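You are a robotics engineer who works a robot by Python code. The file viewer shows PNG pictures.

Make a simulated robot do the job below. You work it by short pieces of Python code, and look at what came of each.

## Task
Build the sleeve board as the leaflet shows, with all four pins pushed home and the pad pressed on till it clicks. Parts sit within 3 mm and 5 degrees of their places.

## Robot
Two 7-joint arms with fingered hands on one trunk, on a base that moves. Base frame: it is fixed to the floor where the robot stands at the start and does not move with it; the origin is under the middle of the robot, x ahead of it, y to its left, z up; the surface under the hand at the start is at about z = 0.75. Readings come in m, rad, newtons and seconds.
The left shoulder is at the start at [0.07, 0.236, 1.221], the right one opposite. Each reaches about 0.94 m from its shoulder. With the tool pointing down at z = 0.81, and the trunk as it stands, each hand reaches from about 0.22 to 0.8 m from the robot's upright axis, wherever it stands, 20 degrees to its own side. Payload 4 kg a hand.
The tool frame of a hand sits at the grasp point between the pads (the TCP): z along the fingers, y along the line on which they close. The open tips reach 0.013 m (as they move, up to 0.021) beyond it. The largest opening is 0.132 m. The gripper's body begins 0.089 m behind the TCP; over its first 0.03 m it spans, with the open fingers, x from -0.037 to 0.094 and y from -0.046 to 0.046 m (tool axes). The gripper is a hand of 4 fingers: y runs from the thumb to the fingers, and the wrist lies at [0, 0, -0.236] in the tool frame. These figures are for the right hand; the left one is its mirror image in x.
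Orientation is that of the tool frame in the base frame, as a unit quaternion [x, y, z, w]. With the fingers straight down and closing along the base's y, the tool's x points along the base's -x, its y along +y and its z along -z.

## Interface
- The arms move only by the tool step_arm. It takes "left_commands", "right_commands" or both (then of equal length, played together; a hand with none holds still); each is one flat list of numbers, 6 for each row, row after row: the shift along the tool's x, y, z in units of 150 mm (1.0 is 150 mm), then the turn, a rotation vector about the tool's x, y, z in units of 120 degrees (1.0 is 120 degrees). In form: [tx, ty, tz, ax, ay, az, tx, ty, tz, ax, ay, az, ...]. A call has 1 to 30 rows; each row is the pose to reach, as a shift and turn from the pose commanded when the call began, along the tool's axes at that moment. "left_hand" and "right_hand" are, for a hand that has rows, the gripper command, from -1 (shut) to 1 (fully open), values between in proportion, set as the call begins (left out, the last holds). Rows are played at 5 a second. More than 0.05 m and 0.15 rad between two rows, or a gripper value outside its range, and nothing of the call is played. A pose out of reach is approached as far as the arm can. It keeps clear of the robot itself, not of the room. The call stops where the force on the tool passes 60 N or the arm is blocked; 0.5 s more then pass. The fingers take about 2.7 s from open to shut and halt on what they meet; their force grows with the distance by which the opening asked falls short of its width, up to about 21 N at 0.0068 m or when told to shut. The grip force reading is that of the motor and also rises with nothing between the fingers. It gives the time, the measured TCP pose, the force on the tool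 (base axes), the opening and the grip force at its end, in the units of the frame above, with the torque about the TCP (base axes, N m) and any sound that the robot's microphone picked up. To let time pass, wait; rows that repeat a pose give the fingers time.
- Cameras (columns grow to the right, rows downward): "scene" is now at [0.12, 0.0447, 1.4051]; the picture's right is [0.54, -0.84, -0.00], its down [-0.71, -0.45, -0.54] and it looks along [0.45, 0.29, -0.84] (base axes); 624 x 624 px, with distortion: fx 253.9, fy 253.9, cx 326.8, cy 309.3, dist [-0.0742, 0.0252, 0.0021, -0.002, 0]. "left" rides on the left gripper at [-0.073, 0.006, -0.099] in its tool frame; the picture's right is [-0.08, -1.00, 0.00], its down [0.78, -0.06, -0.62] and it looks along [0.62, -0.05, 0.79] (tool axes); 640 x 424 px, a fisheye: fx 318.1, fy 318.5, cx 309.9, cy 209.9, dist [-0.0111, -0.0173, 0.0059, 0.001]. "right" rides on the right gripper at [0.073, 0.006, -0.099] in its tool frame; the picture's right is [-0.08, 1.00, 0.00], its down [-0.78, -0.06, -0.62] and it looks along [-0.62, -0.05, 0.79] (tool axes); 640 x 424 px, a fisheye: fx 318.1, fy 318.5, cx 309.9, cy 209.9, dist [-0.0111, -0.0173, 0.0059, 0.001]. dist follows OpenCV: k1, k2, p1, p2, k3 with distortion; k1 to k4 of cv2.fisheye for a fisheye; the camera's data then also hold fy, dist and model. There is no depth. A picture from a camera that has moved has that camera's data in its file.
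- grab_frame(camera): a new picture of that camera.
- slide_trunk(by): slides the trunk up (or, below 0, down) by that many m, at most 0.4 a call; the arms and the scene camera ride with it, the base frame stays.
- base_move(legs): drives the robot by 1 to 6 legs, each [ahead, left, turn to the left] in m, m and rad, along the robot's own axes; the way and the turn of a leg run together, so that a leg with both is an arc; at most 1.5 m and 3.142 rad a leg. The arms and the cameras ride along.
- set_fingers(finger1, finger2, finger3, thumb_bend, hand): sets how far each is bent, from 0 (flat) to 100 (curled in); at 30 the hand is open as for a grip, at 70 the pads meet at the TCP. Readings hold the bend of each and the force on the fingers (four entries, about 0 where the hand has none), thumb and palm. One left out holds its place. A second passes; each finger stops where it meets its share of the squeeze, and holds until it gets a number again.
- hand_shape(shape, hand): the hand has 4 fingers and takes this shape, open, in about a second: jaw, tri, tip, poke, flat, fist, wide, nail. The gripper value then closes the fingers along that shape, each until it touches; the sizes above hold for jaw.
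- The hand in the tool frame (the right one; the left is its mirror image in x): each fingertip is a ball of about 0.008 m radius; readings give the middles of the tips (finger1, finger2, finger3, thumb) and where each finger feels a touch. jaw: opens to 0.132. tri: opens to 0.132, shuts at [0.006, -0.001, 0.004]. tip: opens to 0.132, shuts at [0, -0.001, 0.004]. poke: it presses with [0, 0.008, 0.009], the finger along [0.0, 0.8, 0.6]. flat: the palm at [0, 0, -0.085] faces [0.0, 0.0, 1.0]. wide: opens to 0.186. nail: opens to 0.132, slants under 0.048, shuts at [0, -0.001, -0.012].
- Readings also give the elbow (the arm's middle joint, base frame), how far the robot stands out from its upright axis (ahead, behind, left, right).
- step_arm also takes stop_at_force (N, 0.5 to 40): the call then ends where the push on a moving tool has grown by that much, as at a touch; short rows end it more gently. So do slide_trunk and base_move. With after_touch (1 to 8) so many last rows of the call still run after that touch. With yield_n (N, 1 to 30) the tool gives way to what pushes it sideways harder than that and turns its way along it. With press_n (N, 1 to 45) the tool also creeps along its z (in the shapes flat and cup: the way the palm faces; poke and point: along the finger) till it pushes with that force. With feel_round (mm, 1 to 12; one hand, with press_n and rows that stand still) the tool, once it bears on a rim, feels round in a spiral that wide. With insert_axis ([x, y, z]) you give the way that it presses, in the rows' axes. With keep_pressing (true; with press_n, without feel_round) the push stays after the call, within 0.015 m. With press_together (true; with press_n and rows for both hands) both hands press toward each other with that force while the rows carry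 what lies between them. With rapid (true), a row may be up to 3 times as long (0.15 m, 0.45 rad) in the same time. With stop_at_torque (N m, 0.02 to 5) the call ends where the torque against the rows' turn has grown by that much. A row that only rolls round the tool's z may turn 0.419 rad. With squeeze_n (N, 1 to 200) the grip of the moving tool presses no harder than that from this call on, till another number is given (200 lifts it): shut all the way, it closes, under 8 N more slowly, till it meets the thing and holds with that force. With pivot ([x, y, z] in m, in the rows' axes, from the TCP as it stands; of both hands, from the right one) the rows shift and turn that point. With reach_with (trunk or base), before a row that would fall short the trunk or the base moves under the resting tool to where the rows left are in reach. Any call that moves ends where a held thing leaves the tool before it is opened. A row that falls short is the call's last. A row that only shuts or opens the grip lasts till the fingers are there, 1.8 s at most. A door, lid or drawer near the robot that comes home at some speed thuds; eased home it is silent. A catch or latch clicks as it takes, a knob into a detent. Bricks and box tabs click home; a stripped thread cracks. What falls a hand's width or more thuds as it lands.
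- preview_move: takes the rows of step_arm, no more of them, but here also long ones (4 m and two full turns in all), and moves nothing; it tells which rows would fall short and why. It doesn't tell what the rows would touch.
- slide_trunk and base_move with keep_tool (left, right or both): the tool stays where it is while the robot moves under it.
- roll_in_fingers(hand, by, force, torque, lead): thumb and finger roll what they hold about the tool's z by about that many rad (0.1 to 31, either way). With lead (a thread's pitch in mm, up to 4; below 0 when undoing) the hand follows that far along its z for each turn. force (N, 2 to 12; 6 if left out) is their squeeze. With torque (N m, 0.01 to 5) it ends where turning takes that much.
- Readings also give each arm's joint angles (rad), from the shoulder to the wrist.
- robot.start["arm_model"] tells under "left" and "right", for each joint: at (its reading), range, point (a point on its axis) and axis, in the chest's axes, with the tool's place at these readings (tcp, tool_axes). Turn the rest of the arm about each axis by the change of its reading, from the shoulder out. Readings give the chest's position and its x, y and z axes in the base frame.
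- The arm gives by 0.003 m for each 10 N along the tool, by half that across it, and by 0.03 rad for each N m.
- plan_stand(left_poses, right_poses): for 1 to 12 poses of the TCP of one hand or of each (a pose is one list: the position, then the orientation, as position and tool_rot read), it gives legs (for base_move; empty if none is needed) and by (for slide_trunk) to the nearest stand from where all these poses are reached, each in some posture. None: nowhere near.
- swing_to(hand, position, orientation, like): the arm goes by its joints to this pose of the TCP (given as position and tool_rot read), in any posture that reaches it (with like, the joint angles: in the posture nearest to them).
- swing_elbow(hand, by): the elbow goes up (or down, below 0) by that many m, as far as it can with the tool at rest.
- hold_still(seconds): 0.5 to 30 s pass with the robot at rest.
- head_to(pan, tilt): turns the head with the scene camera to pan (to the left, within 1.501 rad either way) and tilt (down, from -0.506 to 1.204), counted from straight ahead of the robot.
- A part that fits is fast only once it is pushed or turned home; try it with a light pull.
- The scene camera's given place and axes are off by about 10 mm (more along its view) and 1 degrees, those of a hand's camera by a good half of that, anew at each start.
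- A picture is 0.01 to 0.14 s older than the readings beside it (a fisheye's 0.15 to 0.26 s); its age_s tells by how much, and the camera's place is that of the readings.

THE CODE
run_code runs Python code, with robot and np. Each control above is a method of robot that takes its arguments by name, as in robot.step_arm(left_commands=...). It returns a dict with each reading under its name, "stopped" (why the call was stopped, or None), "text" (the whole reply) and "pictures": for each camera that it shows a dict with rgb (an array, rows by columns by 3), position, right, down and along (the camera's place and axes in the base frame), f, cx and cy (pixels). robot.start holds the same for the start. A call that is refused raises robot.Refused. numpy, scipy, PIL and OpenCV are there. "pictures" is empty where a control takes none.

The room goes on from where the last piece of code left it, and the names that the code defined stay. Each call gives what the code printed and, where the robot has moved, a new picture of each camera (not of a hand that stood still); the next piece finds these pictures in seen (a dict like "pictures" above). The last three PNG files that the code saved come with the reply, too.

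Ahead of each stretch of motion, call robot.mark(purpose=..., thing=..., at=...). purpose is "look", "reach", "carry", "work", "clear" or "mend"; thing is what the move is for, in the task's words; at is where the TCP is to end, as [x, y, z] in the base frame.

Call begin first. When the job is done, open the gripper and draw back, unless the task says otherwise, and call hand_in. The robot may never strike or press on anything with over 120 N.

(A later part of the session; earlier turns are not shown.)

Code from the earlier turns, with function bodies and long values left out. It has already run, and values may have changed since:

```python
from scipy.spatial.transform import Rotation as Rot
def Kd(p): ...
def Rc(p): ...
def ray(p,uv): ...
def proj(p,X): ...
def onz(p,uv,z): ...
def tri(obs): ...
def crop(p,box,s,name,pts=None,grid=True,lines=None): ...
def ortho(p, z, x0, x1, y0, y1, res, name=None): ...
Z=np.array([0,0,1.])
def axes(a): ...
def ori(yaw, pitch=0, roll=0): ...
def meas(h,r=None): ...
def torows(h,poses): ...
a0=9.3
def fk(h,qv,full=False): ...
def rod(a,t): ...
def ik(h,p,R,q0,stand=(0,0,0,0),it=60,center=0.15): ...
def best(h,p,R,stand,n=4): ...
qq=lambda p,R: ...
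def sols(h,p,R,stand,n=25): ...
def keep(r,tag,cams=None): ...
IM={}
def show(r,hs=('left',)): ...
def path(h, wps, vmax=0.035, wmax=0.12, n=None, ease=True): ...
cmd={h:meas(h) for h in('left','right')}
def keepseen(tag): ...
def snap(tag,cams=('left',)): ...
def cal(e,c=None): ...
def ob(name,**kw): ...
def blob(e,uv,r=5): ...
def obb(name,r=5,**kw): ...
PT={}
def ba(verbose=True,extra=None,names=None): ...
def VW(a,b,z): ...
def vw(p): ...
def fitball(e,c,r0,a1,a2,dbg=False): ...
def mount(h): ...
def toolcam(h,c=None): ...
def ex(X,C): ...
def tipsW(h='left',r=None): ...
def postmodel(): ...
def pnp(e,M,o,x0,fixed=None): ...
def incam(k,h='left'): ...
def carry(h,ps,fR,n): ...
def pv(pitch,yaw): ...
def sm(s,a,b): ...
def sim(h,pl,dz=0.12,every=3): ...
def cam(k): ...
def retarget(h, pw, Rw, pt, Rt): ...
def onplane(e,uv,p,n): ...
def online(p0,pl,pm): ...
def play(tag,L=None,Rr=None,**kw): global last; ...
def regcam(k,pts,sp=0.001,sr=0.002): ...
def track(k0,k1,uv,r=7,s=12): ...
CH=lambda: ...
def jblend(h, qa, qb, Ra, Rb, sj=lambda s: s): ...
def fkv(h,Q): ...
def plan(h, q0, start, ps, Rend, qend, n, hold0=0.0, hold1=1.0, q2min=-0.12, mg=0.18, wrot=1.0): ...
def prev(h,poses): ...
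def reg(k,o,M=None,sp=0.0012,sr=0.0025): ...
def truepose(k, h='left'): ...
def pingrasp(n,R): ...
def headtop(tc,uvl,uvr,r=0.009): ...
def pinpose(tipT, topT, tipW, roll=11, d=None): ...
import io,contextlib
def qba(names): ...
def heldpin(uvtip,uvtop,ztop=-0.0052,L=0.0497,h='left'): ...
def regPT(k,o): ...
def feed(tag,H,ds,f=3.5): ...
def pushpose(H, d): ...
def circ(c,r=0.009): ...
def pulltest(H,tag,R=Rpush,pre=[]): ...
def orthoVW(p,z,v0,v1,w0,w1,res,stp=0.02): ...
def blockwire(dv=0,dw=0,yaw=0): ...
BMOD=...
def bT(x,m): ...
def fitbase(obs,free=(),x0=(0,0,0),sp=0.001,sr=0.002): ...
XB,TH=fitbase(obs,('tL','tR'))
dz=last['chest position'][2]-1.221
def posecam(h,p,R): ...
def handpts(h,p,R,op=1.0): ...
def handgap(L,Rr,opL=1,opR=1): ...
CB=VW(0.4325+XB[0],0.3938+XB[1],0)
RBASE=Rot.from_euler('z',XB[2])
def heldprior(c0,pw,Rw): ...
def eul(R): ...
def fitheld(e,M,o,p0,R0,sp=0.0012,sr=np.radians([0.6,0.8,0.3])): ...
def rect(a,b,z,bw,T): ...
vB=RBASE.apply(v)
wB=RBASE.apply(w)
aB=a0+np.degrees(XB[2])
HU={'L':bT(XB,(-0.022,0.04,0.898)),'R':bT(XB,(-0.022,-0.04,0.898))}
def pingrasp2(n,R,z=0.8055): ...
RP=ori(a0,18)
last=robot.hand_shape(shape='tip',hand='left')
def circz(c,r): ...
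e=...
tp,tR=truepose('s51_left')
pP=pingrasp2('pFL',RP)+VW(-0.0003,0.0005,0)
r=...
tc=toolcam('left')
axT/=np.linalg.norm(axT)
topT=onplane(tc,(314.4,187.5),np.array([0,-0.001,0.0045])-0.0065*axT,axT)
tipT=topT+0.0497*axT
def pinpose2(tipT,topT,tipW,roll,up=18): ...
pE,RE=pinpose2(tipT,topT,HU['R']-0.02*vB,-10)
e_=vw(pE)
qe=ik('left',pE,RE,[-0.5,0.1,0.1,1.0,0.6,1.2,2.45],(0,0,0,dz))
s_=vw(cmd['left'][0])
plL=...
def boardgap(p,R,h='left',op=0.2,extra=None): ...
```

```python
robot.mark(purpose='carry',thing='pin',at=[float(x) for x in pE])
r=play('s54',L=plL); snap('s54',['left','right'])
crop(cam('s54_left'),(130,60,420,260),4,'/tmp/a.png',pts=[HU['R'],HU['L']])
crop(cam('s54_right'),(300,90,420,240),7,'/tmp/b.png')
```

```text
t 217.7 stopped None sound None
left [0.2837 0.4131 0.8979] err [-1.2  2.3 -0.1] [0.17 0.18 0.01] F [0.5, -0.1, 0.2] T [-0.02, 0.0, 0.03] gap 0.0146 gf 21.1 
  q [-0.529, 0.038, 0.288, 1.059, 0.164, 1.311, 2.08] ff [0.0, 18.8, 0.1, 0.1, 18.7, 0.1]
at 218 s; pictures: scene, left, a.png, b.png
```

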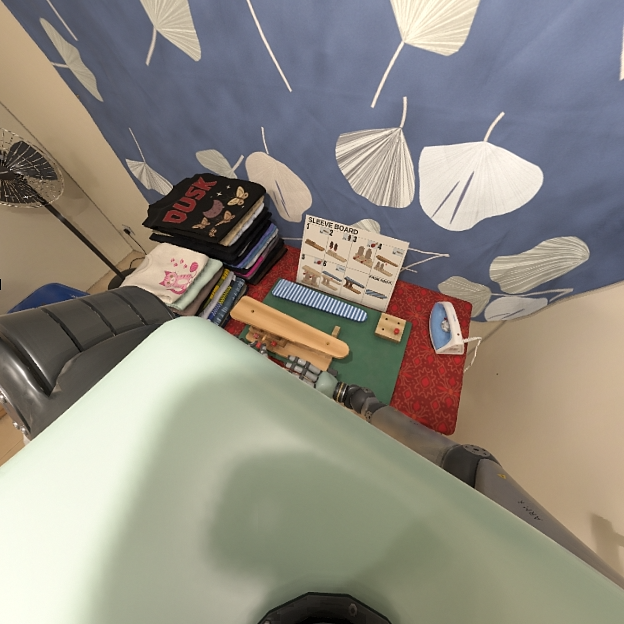

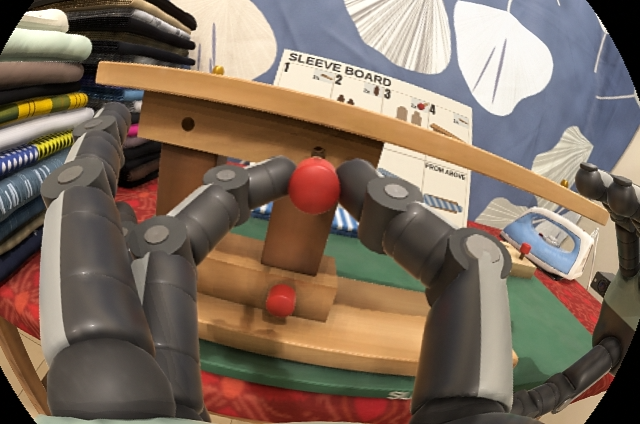

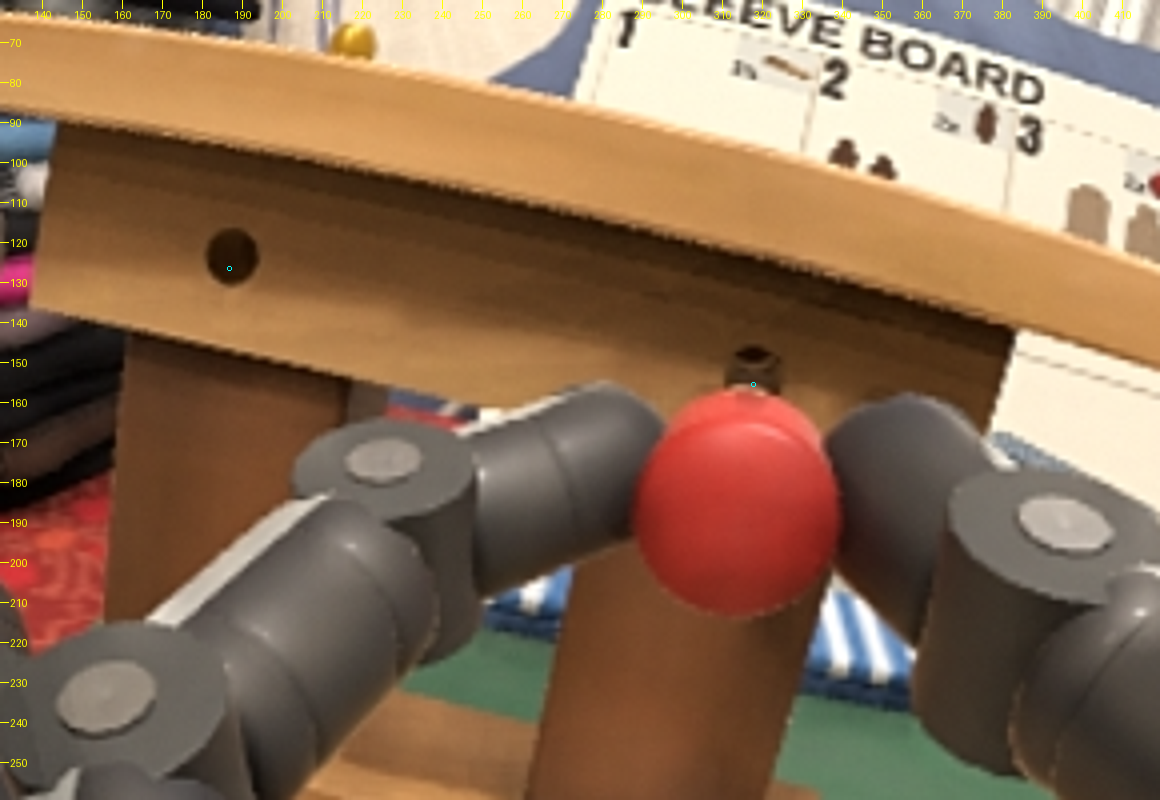

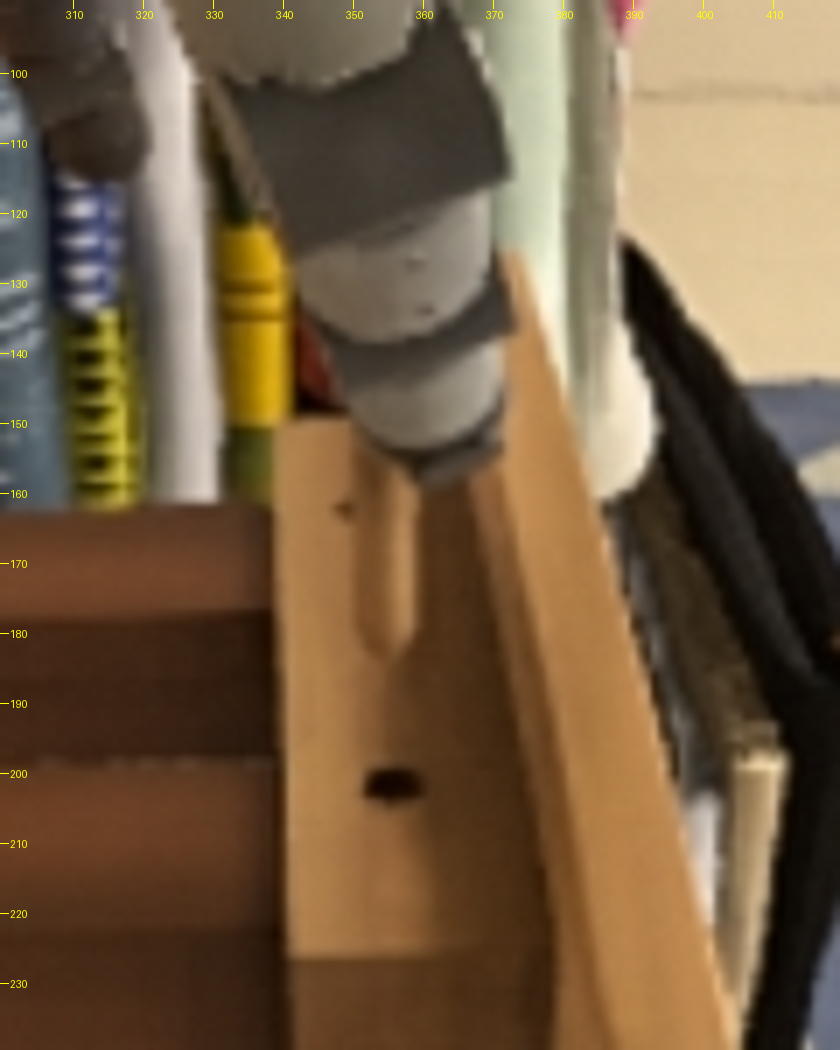

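```python
crop(cam('s54_left'),(285,135,345,220),12,'/tmp/a.png')
crop(cam('s54_right'),(335,145,380,215),14,'/tmp/b.png')
crop(cam('s54_left'),(240,240,350,335),9,'/tmp/c.png',pts=[bT(XB,BMOD[n]) for n in('bFR','bFRb','pR_FR','pR_FL')])
```

```text
at 218 s; pictures: a.png, b.png, c.png
```

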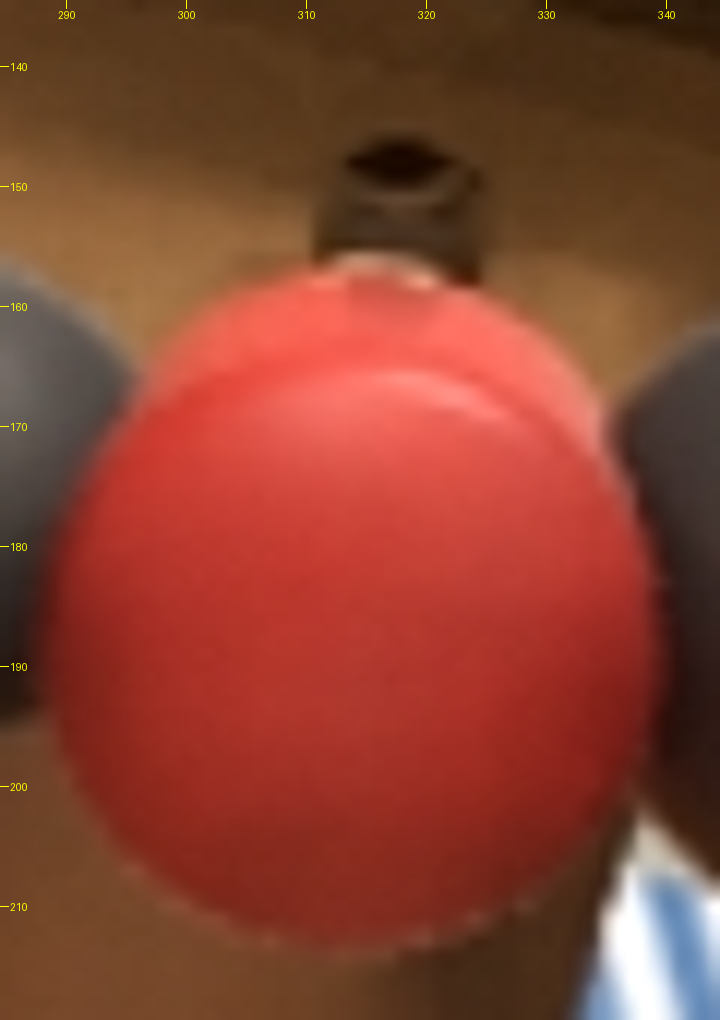

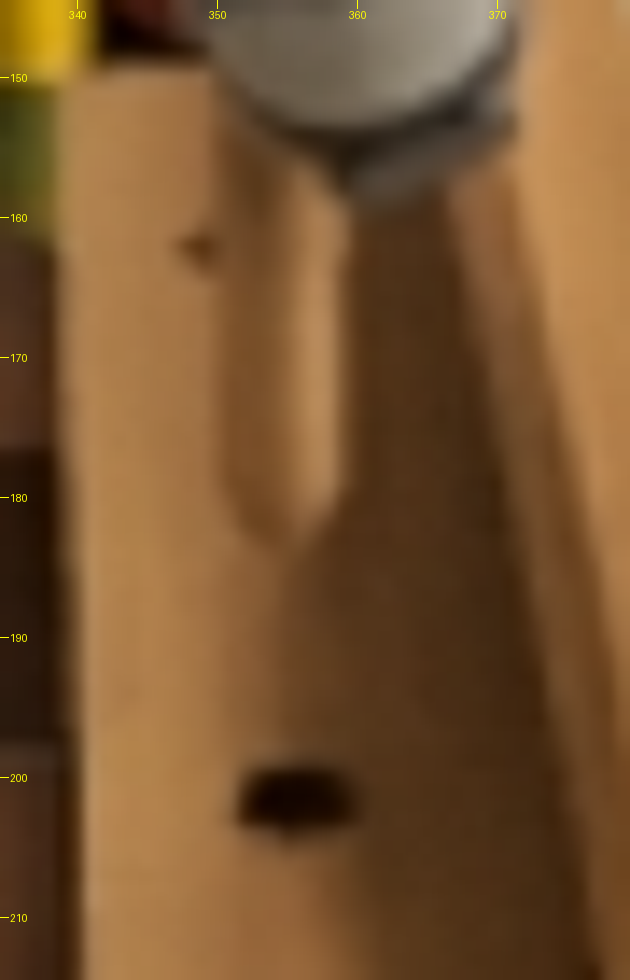

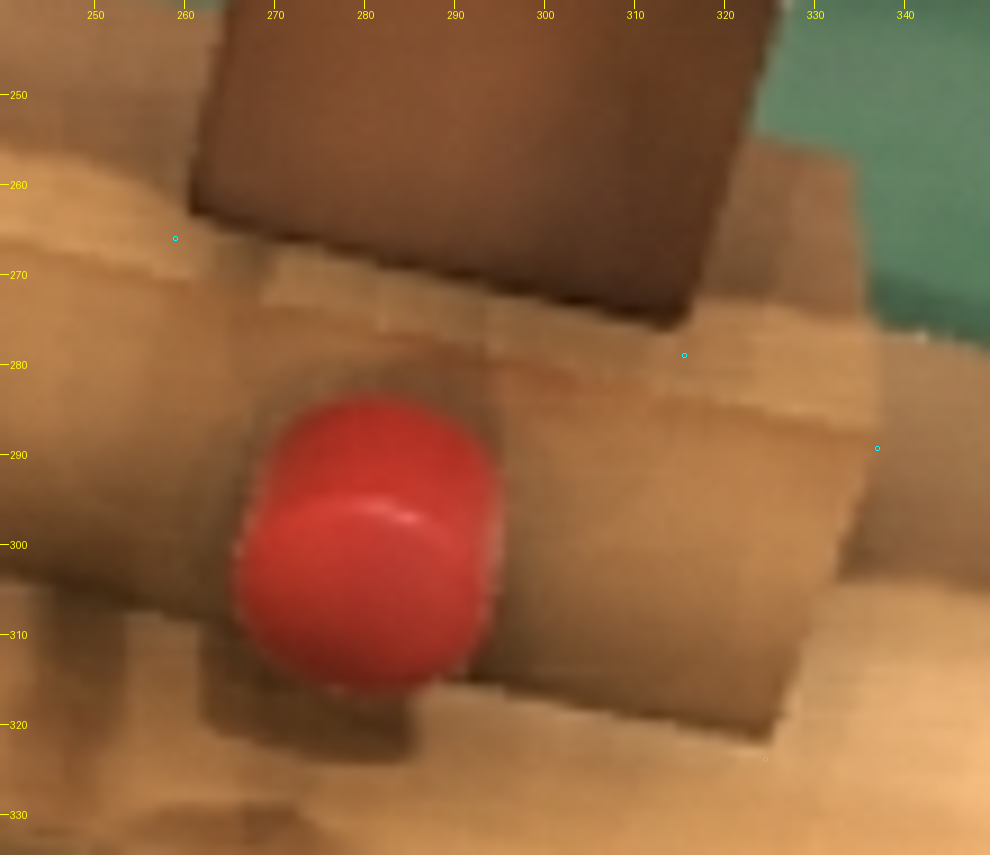

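```python
BMOD.update({'uL':(-0.022,0.04,0.8983),'uR':(-0.022,-0.04,0.898),'uFLb':(-0.022,0.075,0.8843),'uFRb':(-0.022,-0.075,0.884),'uBRb':(0.022,-0.075,0.884),'uFRt':(-0.022,-0.075,0.916)})
bW={n:tuple(vw(bT(XB,m))) for n,m in BMOD.items()}
eL=reg('s54_left',dict(uR=(317.7,152.6),uL=(187.2,123.3),uFLb=(136.3,136),bFR=(337.2,287.5),bFRb=(325,322)),bW,sp=0.002,sr=0.003)
oRu=dict(uR=(355.3,201.7),uL=(350.7,161.9),uFRb=(340.6,226.1),uBRb=(341.6,263),uFLb=(338.6,149.6),uFRt=(378.4,224.8))
eR=reg('s54_right',oRu,bW,sp=0.002,sr=0.004)
def loc(X): return np.round(vw(RBASE.inv().apply(X))*1000,1)
X,res=tri([(eL,(315.6,163.1)),(eR,(354.6,179.5))]); print('shaft end',loc(X-HU['R']),res)
tp,tR=truepose('s54_left'); print('true-cmd',loc(tp-cmd['left'][0]),eul(tR*cmd['left'][1].inv()))
axT=(tipT-topT)/np.linalg.norm(tipT-topT)
top=onplane(eL,(313.8,188.5),tp+tR.apply(topT+0.001*axT),tR.apply(axT)); print('top',loc(top-HU['R']),np.linalg.norm(X-top))
# shaft height near the head, from the right camera
print(loc(onplane(eR,(354.7,160),X,wB)-HU['R']), loc(onplane(eR,(354.6,183.3),X,wB)-HU['R']))
```

```text
D [ 0.1  1.7  0.5  0.2 -0.8 -0.4] res [ 0.3  0.1 -0.1 -0.  -0.   0.2  0.  -0.3 -0.2  0.1]
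D [-1.8 -0.  -1.9 -2.9 -2.8  0.2] res [-0.3 -0.   0.4  0.2 -0.1 -0.3 -0.2  0.4 -0.3  0.   0.4 -0.2]
shaft end [-23.1   0.8  -0.9] [array([ 0.5, -1.3]), array([-0.8, -0.2])]
true-cmd [ 0.5  1.3 -1.3] [0.11 0.11 0.03]
top [-68.2   1.4  -2. ] 0.045096867215882866
[-42.1   0.8   0. ] [-19.1   0.8  -0.3]
at 218 s; pictures: none, as the robot has not moved
```

```python
def feed2(tag,H,tipnow,ds,droll=0,dR=None,f=2.5):
    # tipnow: measured world place of the pin's tip; ds: depths of the tip past the block's face
    dR=Rot.from_rotvec(np.radians(droll)*vB)*(dR or Rot.identity()); p,R=cmd['left']
    pf=H+dR.apply(p-tipnow); Rf=dR*R
    robot.mark(purpose='work',thing='pin',at=[float(x) for x in pf+vB*ds[-1]])
    r=play(tag,L=[(pf+vB*d,Rf) for d in ds],stop_at_force=f); print('in by',round((cmd['left'][0]-pf)@vB,4),round((meas('left')[0]-pf)@vB,4)); return pf,Rf
tipnow=HU['R']+RBASE.apply(VW(-0.0191,0.0007,-0.0006))
pf,Rf=feed2('s55',HU['R'],tipnow,[-0.012,-0.006,-0.002,0.001,0.004,0.008,0.012,0.016,0.020,0.023,0.026,0.028,0.030],droll=-4)
snap('s55',['left','right'])
crop(cam('s55_right'),(300,120,420,240),8,'/tmp/b.png')
```

```text
t 220.8 stopped None sound None
left [0.3327 0.4177 0.8983] err [-1.   1.4 -0.3] [-0.02  0.01 -0.02] F [-0.7, 0.3, 2.4] T [-0.02, -0.02, -0.03] gap 0.0146 gf 21.3 
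  q [-0.45, 0.042, 0.293, 1.061, 0.124, 1.227, 2.1] ff [0.0, 18.9, 0.0, 0.0, 18.9, 0.0]
in by 0.03 0.0292
at 221 s; pictures: scene, left, b.png
```

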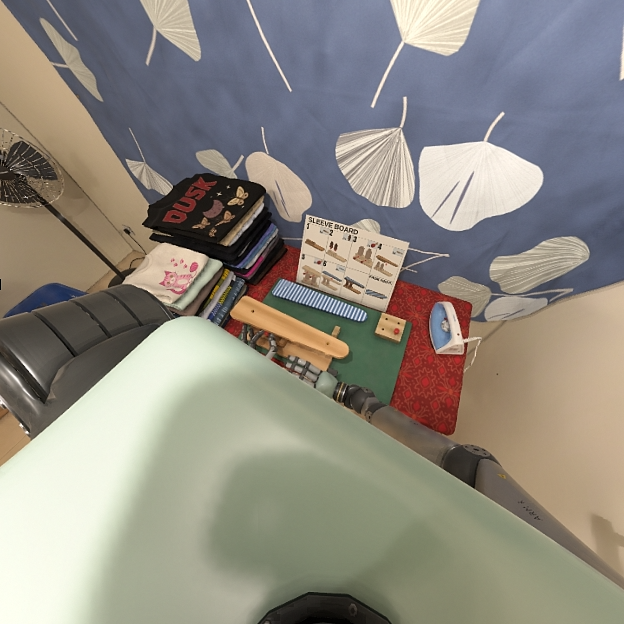

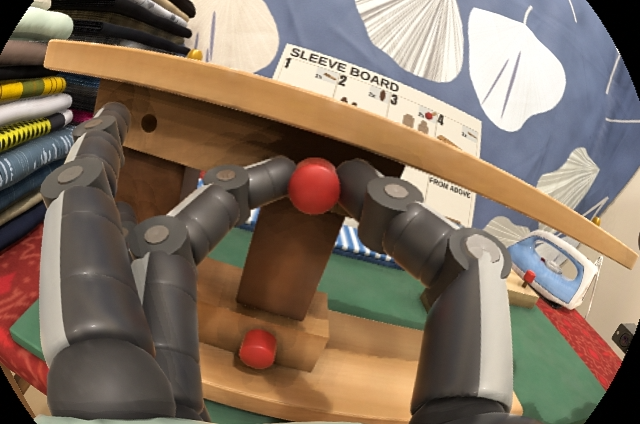

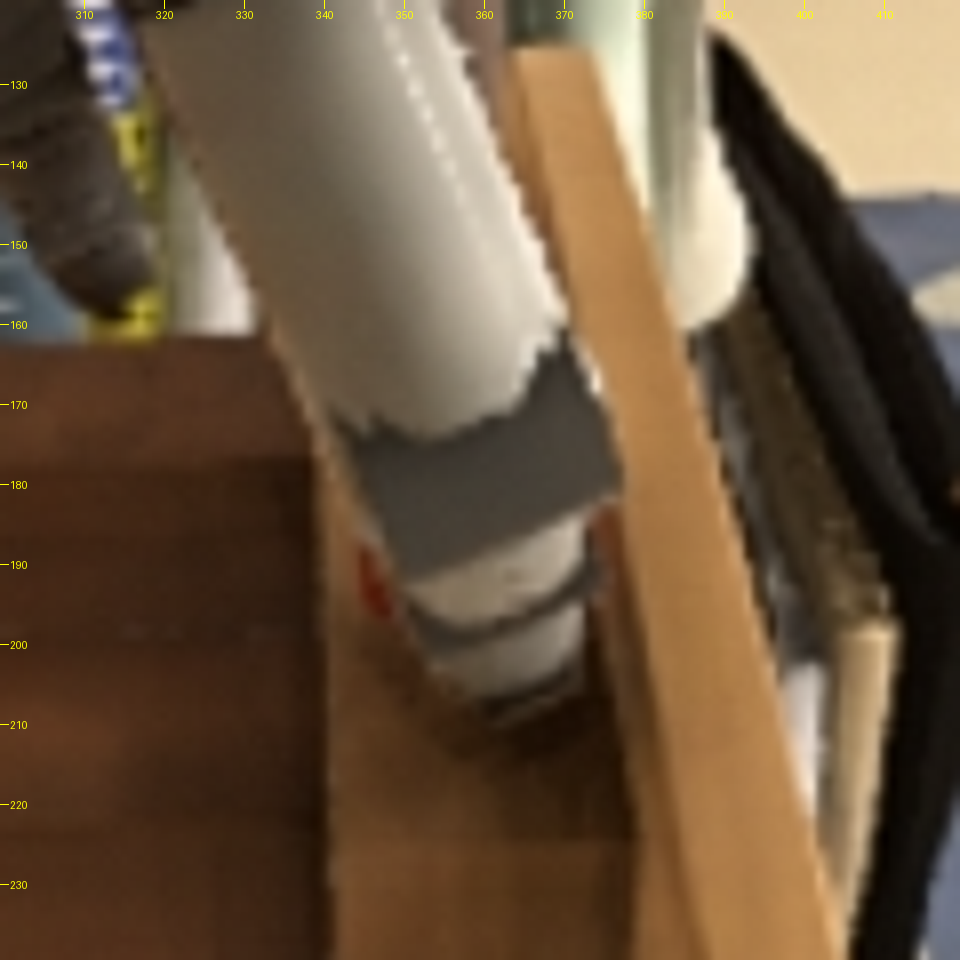

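```python
pf=pf+0.0004*Z
r=play('s56',L=[(pf+vB*d,Rf) for d in(0.0315,0.033,0.034,0.035,0.036)],stop_at_force=2.5); print('in by',round((cmd['left'][0]-pf)@vB,4),round((meas('left')[0]-pf)@vB,4))
snap('s56',['left','right'])
crop(cam('s56_right'),(300,120,420,280),6,'/tmp/b.png')
```

```text
t 222.6 stopped stopped in row 5 (left hand): the force on the tool changed by as much as was asked; the commanded pose now lies on the row's line, as far along as the tool got sound None
left [0.3386 0.4191 0.8989] err [-0.3  2.1 -0.1] [0.05 0.02 0.07] F [-0.8, -0.7, -0.2] T [-0.01, -0.02, -0.01] gap 0.0146 gf 20.6 
  q [-0.447, 0.042, 0.293, 1.065, 0.122, 1.218, 2.096] ff [0.0, 18.8, 0.1, 0.0, 19.7, 0.1]
   >> ["stopped in row 5 (left hand): the force on the tool changed by as much as was asked; the commanded pose now lies on the row's line, as far along as the tool got"]
in by 0.0352 0.0352
at 223 s; pictures: scene, left, b.png
```

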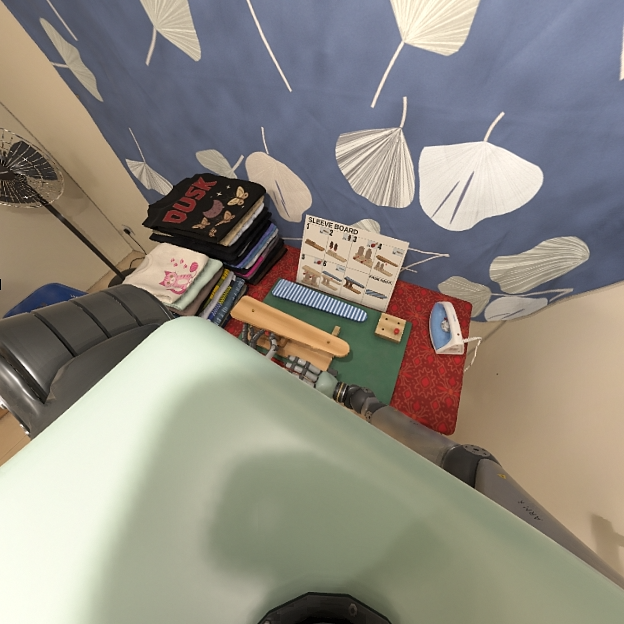

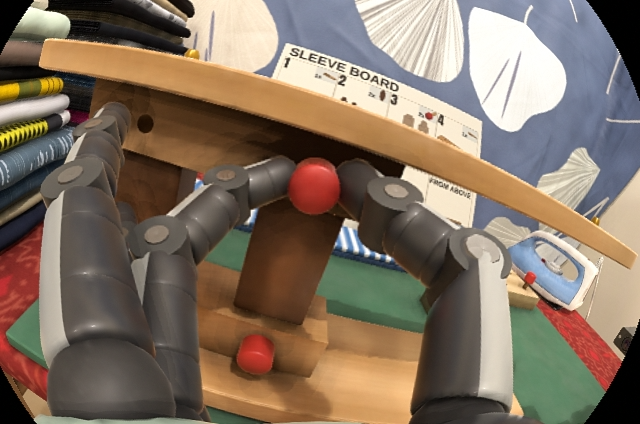

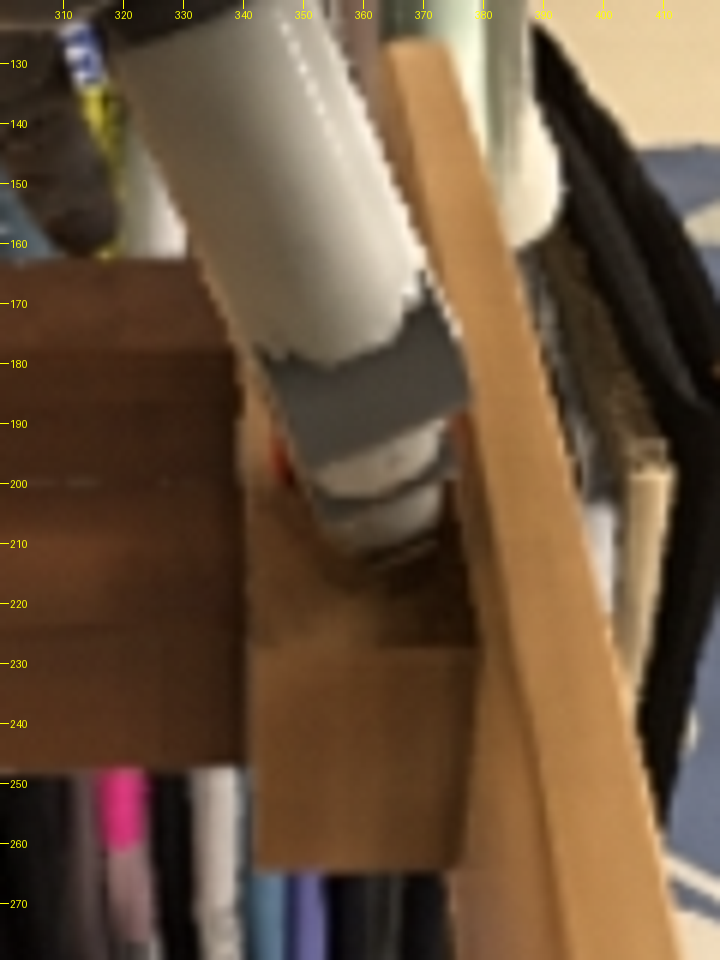

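```python
p0,R0=cmd['left']; pb0=p0-0.022*vB+R0.apply([0,-0.002,0])
robot.mark(purpose='work',thing='pin',at=[float(x) for x in pb0])
r=play('s57',L=[(p0,R0),(p0,R0),(p0-0.001*vB,R0),(p0-0.008*vB,R0),(p0-0.017*vB+R0.apply([0,-0.001,0]),R0),(pb0,R0)],left_hand=-0.55)
snap('s57',['left','right'])
crop(cam('s57_right'),(320,160,400,240),12,'/tmp/b.png')
crop(cam('s57_left'),(260,120,380,220),9,'/tmp/a.png')
```

```text
t 225.1 stopped None sound None
left [0.3155 0.4146 0.8989] err [-1.9  2.3 -0.6] [0.05 0.02 0.07] F [0.4, -0.1, 0.9] T [-0.03, 0.01, 0.02] gap 0.0286 gf 0.1 
  q [-0.485, 0.03, 0.3, 1.077, 0.117, 1.246, 2.096] ff [0.0, 0.0, 0.0, 0.0, 0.0, 0.1]
at 225 s; pictures: scene, left, b.png, a.png
```

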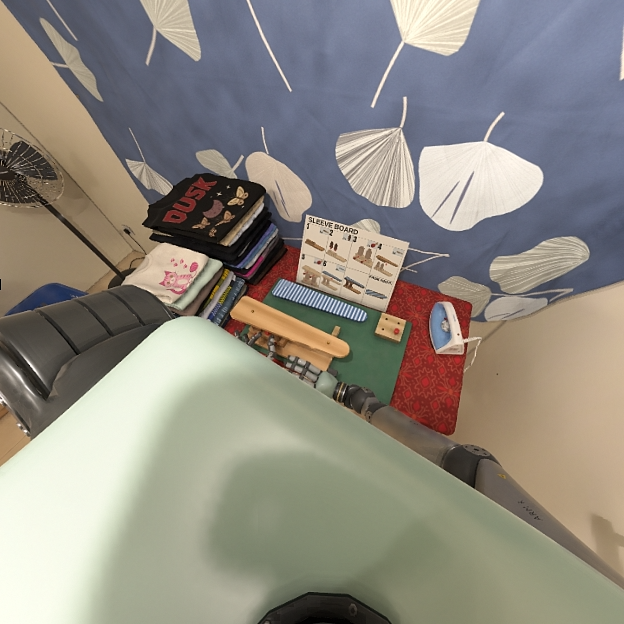

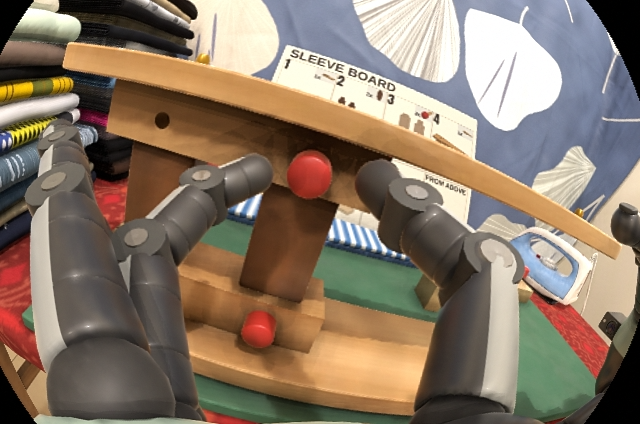

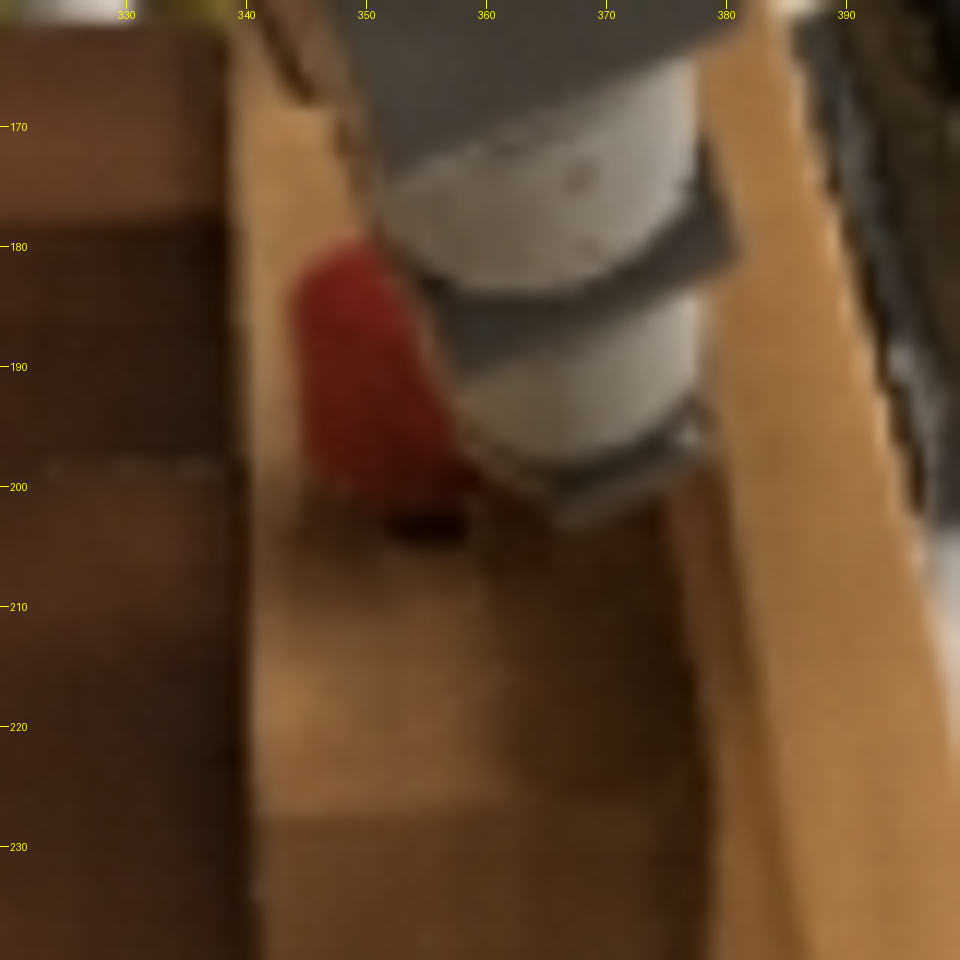

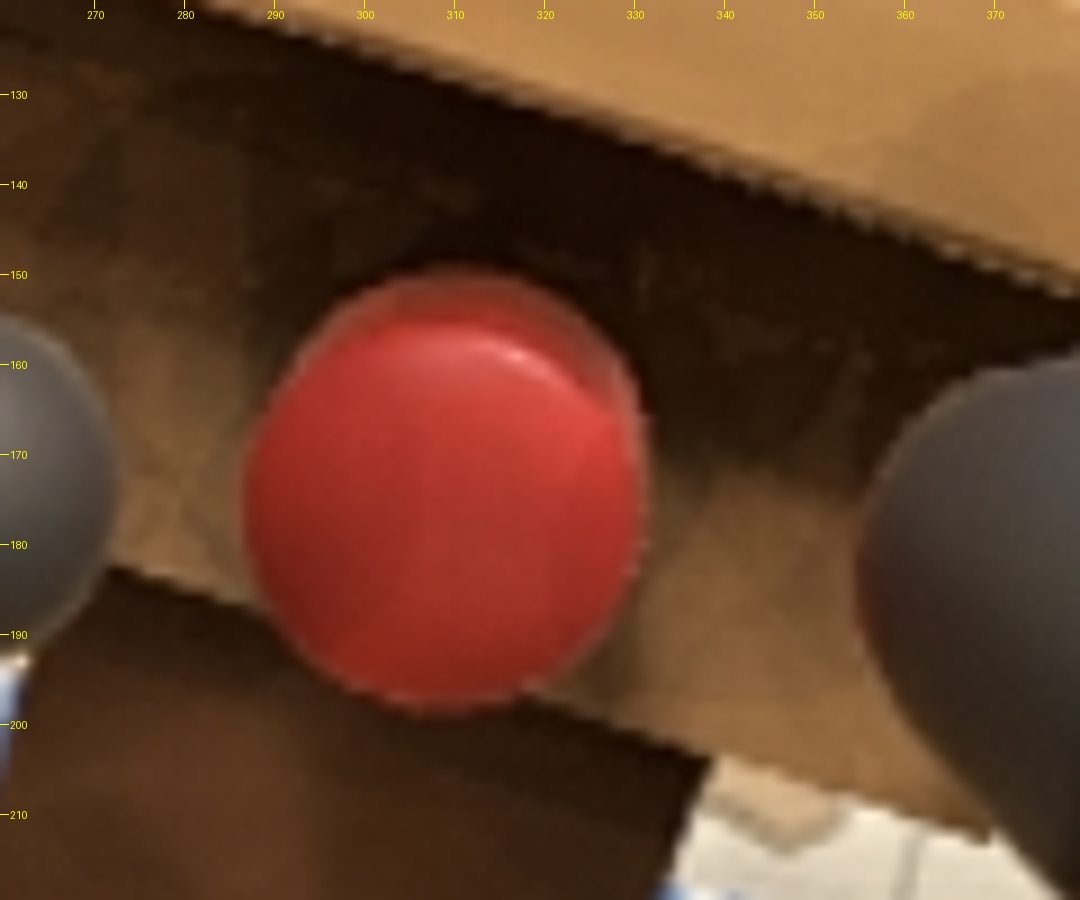

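```python
s_=vw(cmd['left'][0]); print(s_)
cands={}
for yaw,pi in((-30,16),(-45,16),(-20,20)):
    R=ori(a0+yaw,pi); p2=pingrasp2('pNR',R); e_=vw(p2)
    qe=ik('left',p2+0.035*Z,R,[0.44,-0.05,-0.45,0.9,0.1,-1.1,1.7],(0,0,0,dz)); print(yaw,pi,np.round(qe[0],2))
    f=io.StringIO()
    with contextlib.redirect_stdout(f):
        pl=plan('left',last['left_joint angles'],cmd['left'],[(0,*s_),(0.12,0.35,0.358,0.905),(0.3,0.365,0.362,0.985),(0.5,0.49,0.29,1.01),(0.72,0.60,0.10,0.965),(0.9,e_[0],e_[1]+0.01,0.885),(1,e_[0],e_[1],e_[2]+0.035)],R,qe[0],27,hold0=0.05,hold1=0.95)
    print(f.getvalue().split('\n')[0],f.getvalue().split('\n')[-2])
    ok=prev('left',pl+[(p2,R),(p2+0.045*Z,R)]); cands[yaw,pi]=(ok,pl,p2,R)
    print([boardgap(p,R_,op=0.3) for p,R_ in pl],handgap(pl,[cmd['right']]*len(pl),0.3,0.9).min())
```

```text
[0.3798 0.3556 0.8995]
-30 16 [ 0.43 -0.05 -0.36  1.02 -0.26 -1.14  1.83]
max step 0.045 0.113 miss 0.0003 26 [ 0.629 -0.046  0.845] z [ 0.24 -0.14 -0.96] y [0.5  0.87 0.  ] [ 0.4  -0.09 -0.31  1.03 -0.13 -1.16  1.66] [0.26 0.16 1.15]
every row is in reach
[0.01, 0.02, 0.029, 0.032, 0.029, 0.027, 0.022, 0.022, 0.024, 0.027, 0.034, 0.041, 0.045, 0.054, 0.058, 0.06, 0.059, 0.062, 0.068, 0.075, 0.082, 0.096, 0.113, 0.124, 0.131, 0.13, 0.129] 0.062
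-45 16 [ 0.46 -0.04 -0.3   0.97 -0.44 -1.12  1.68]
max step 0.045 0.118 miss 0.0003 26 [ 0.63  -0.046  0.845] z [ 0.19 -0.19 -0.96] y [0.71 0.71 0.  ] [ 0.43 -0.08 -0.24  0.99 -0.33 -1.15  1.52] [0.28 0.16 1.15]
every row is in reach
[0.01, 0.02, 0.03, 0.033, 0.029, 0.026, 0.018, 0.02, 0.025, 0.031, 0.039, 0.046, 0.052, 0.056, 0.06, 0.06, 0.059, 0.062, 0.069, 0.076, 0.084, 0.097, 0.113, 0.125, 0.132, 0.131, 0.13] 0.063
-20 20 [ 0.38 -0.03 -0.45  1.09 -0.11 -1.1   1.94]
max step 0.045 0.108 miss 0.0003 26 [ 0.629 -0.046  0.845] z [ 0.32 -0.12 -0.94] y [0.34 0.94 0.  ] [ 0.34 -0.09 -0.37  1.1   0.06 -1.11  1.71] [0.25 0.16 1.14]
every row is in reach
[0.01, 0.02, 0.029, 0.032, 0.03, 0.027, 0.024, 0.023, 0.024, 0.024, 0.031, 0.037, 0.041, 0.047, 0.051, 0.056, 0.054, 0.056, 0.062, 0.068, 0.075, 0.089, 0.106, 0.117, 0.124, 0.124, 0.123] 0.058
at 225 s; pictures: scene
```

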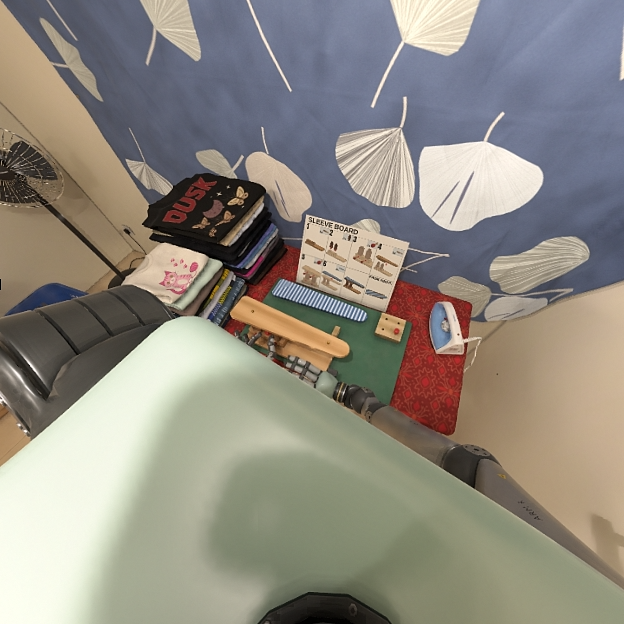

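```python
ok,pl,pP,RP=cands[-30,16]
robot.mark(purpose='reach',thing='pin',at=[float(x) for x in pP])
r=play('s58',L=pl,left_hand=-0.5); snap('s58',['left','right'])
e=cam('s58_left')
crop(e,(150,10,420,240),4.5,'/tmp/a.png',lines=[circz(np.r_[PT['pNR'][:2],0.811],0.009)],pts=[PT[n] for n in('hFL','hFR','hNL','hNR','holeNL','holeFR')])
e2=dict(eR); e2['rgb']=IM['s58_right']['rgb']
crop(e2,(325,150,395,235),12,'/tmp/b.png')
```

```text
t 230.9 stopped None sound None
left [0.6259 0.0567 0.8436] err [-2.7  0.1 -1.2] [-0.13  0.01  0.08] F [-0.4, 1.2, -0.2] T [0.02, 0.0, 0.0] gap 0.031 gf 0.1 
  q [0.421, -0.051, -0.349, 1.028, -0.239, -1.148, 1.798] ff [0.0, 0.1, 0.1, 0.0, 0.0, 0.0]
at 231 s; pictures: scene, left, a.png, b.png
```

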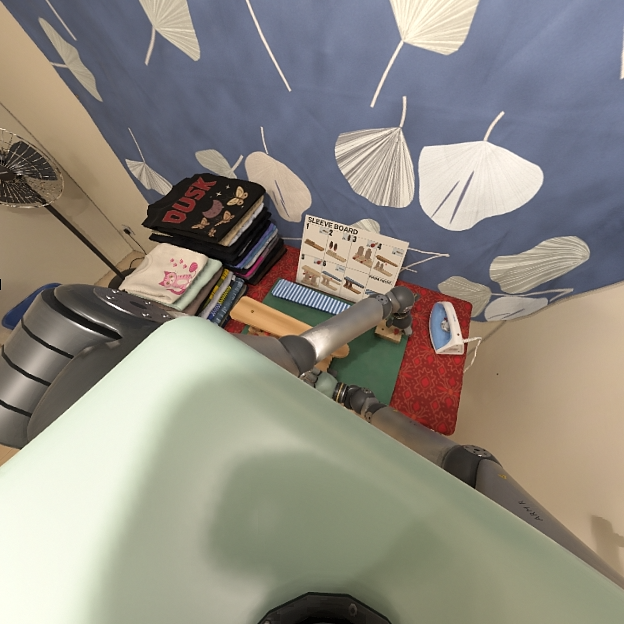

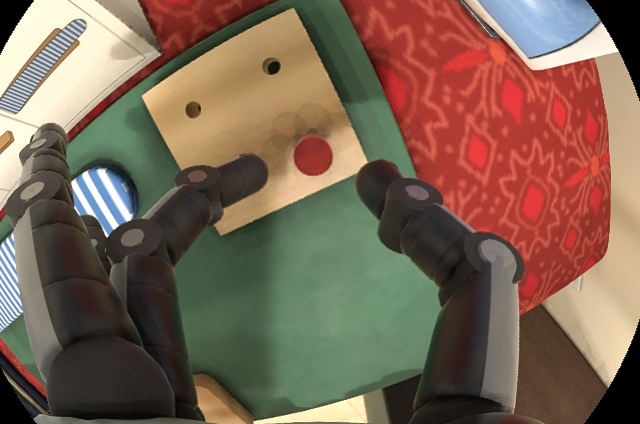

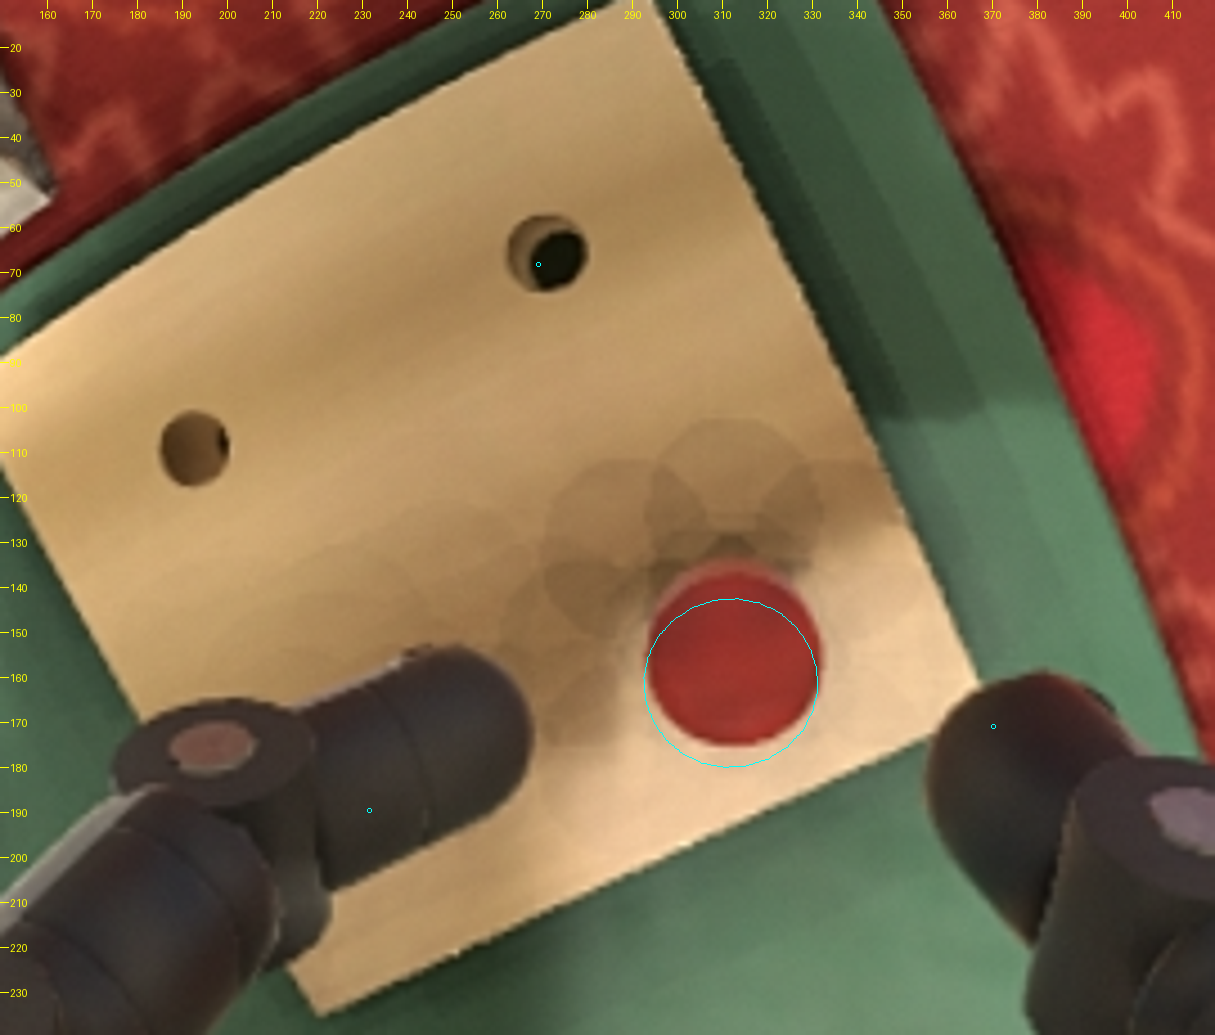

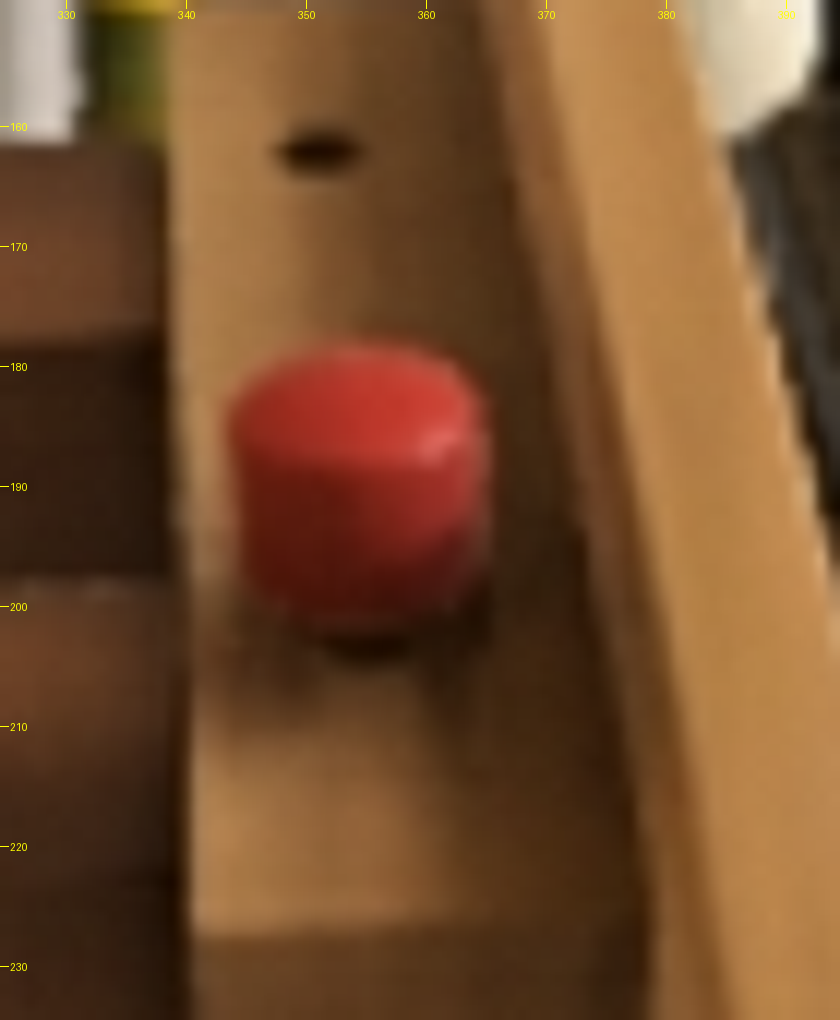

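```python
PT['holeFL']=VW(0.6802,0.0027,0.786)
e=regPT('s58_left',dict(holeFR=(270.9,65.7),holeFL=(192.6,109.1),hNL=(220.7,235.3),pNR=(312.6,156.0)))
tp,tR=truepose('s58_left'); d_=tp-cmd['left'][0]; print('true-cmd',np.round(vw(d_)*1000,1),eul(tR*cmd['left'][1].inv()))
top=onz(e,(312.6,156),0.811); print(vw(top),vw(PT['pNR']))
cmd['left']=(cmd['left'][0]+d_,cmd['left'][1])
pP=np.r_[top[:2],0.8062]-RP.apply([0,-0.0012,0.0045])
if np.linalg.norm(d_)<0.006:
    robot.mark(purpose='reach',thing='pin',at=[float(x) for x in pP])
    r=play('s59',L=path('left',[(pP,RP)],n=4))
    if not r['stopped'] and np.linalg.norm(r['left_ft_force'])<2.5:
        r=play('s59',L=[(pP,RP)],left_hand=-1); print(tipsW('left'))
        if 0.010<r['left_finger_gap']<0.022:
            robot.mark(purpose='carry',thing='pin',at=[float(x) for x in pP+0.045*Z])
            r=play('s60',L=[(pP+d*Z,RP) for d in(0.005,0.014,0.025,0.037,0.045)]); snap('s60',['left'])
            crop(cam('s60_left'),(270,120,360,225),9,'/tmp/a.png')
```

```text
D [-0.2  3.1 -3.2 -0.7 -0.9 -1.2] res [ 0.  -0.3 -0.5  0.   0.2  0.   0.2  0.4]
true-cmd [-1.4  0.9  3.2] [0.06 0.18 0.14]
[ 0.63   -0.0471  0.811 ] [ 0.6301 -0.0472  0.812 ]
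t 232.0 stopped None sound None
left [0.6289 0.0561 0.8061] err [ 0.3 -0.8 -4.4] [-0.03 -0.01  0.21] F [0.2, -0.2, 0.4] T [0.0, -0.01, -0.03] gap 0.031 gf 0.0 
  q [0.471, -0.056, -0.391, 0.848, -0.227, -1.012, 1.813] ff [0.0, 0.0, 0.0, 0.0, 0.0, 0.0]
t 233.5 stopped None sound None
left [0.6288 0.056  0.8061] err [ 0.2 -0.9 -4.4] [-0.03 -0.01  0.21] F [0.2, -0.4, 0.0] T [0.0, 0.02, -0.02] gap 0.0148 gf 21.3 
  q [0.471, -0.056, -0.391, 0.85, -0.227, -1.012, 1.813] ff [0.1, 18.2, 0.0, 0.0, 18.4, 0.0]
[[ 0.6936  0.0235  0.8163]
 [ 0.6384 -0.0355  0.802 ]
 [ 0.6551  0.0426  0.8009]
 [ 0.6235 -0.0591  0.803 ]]
t 235.0 stopped None sound None
left [0.6287 0.0571 0.8522] err [ 0.1  0.2 -3.3] [-0.03 -0.01  0.21] F [0.4, -1.3, -1.0] T [0.0, -0.01, -0.01] gap 0.0148 gf 21.0 
  q [0.421, -0.045, -0.349, 1.051, -0.265, -1.168, 1.824] ff [0.0, 18.4, 0.0, 0.1, 18.4, 0.0]
at 235 s; pictures: scene, left, a.png
```

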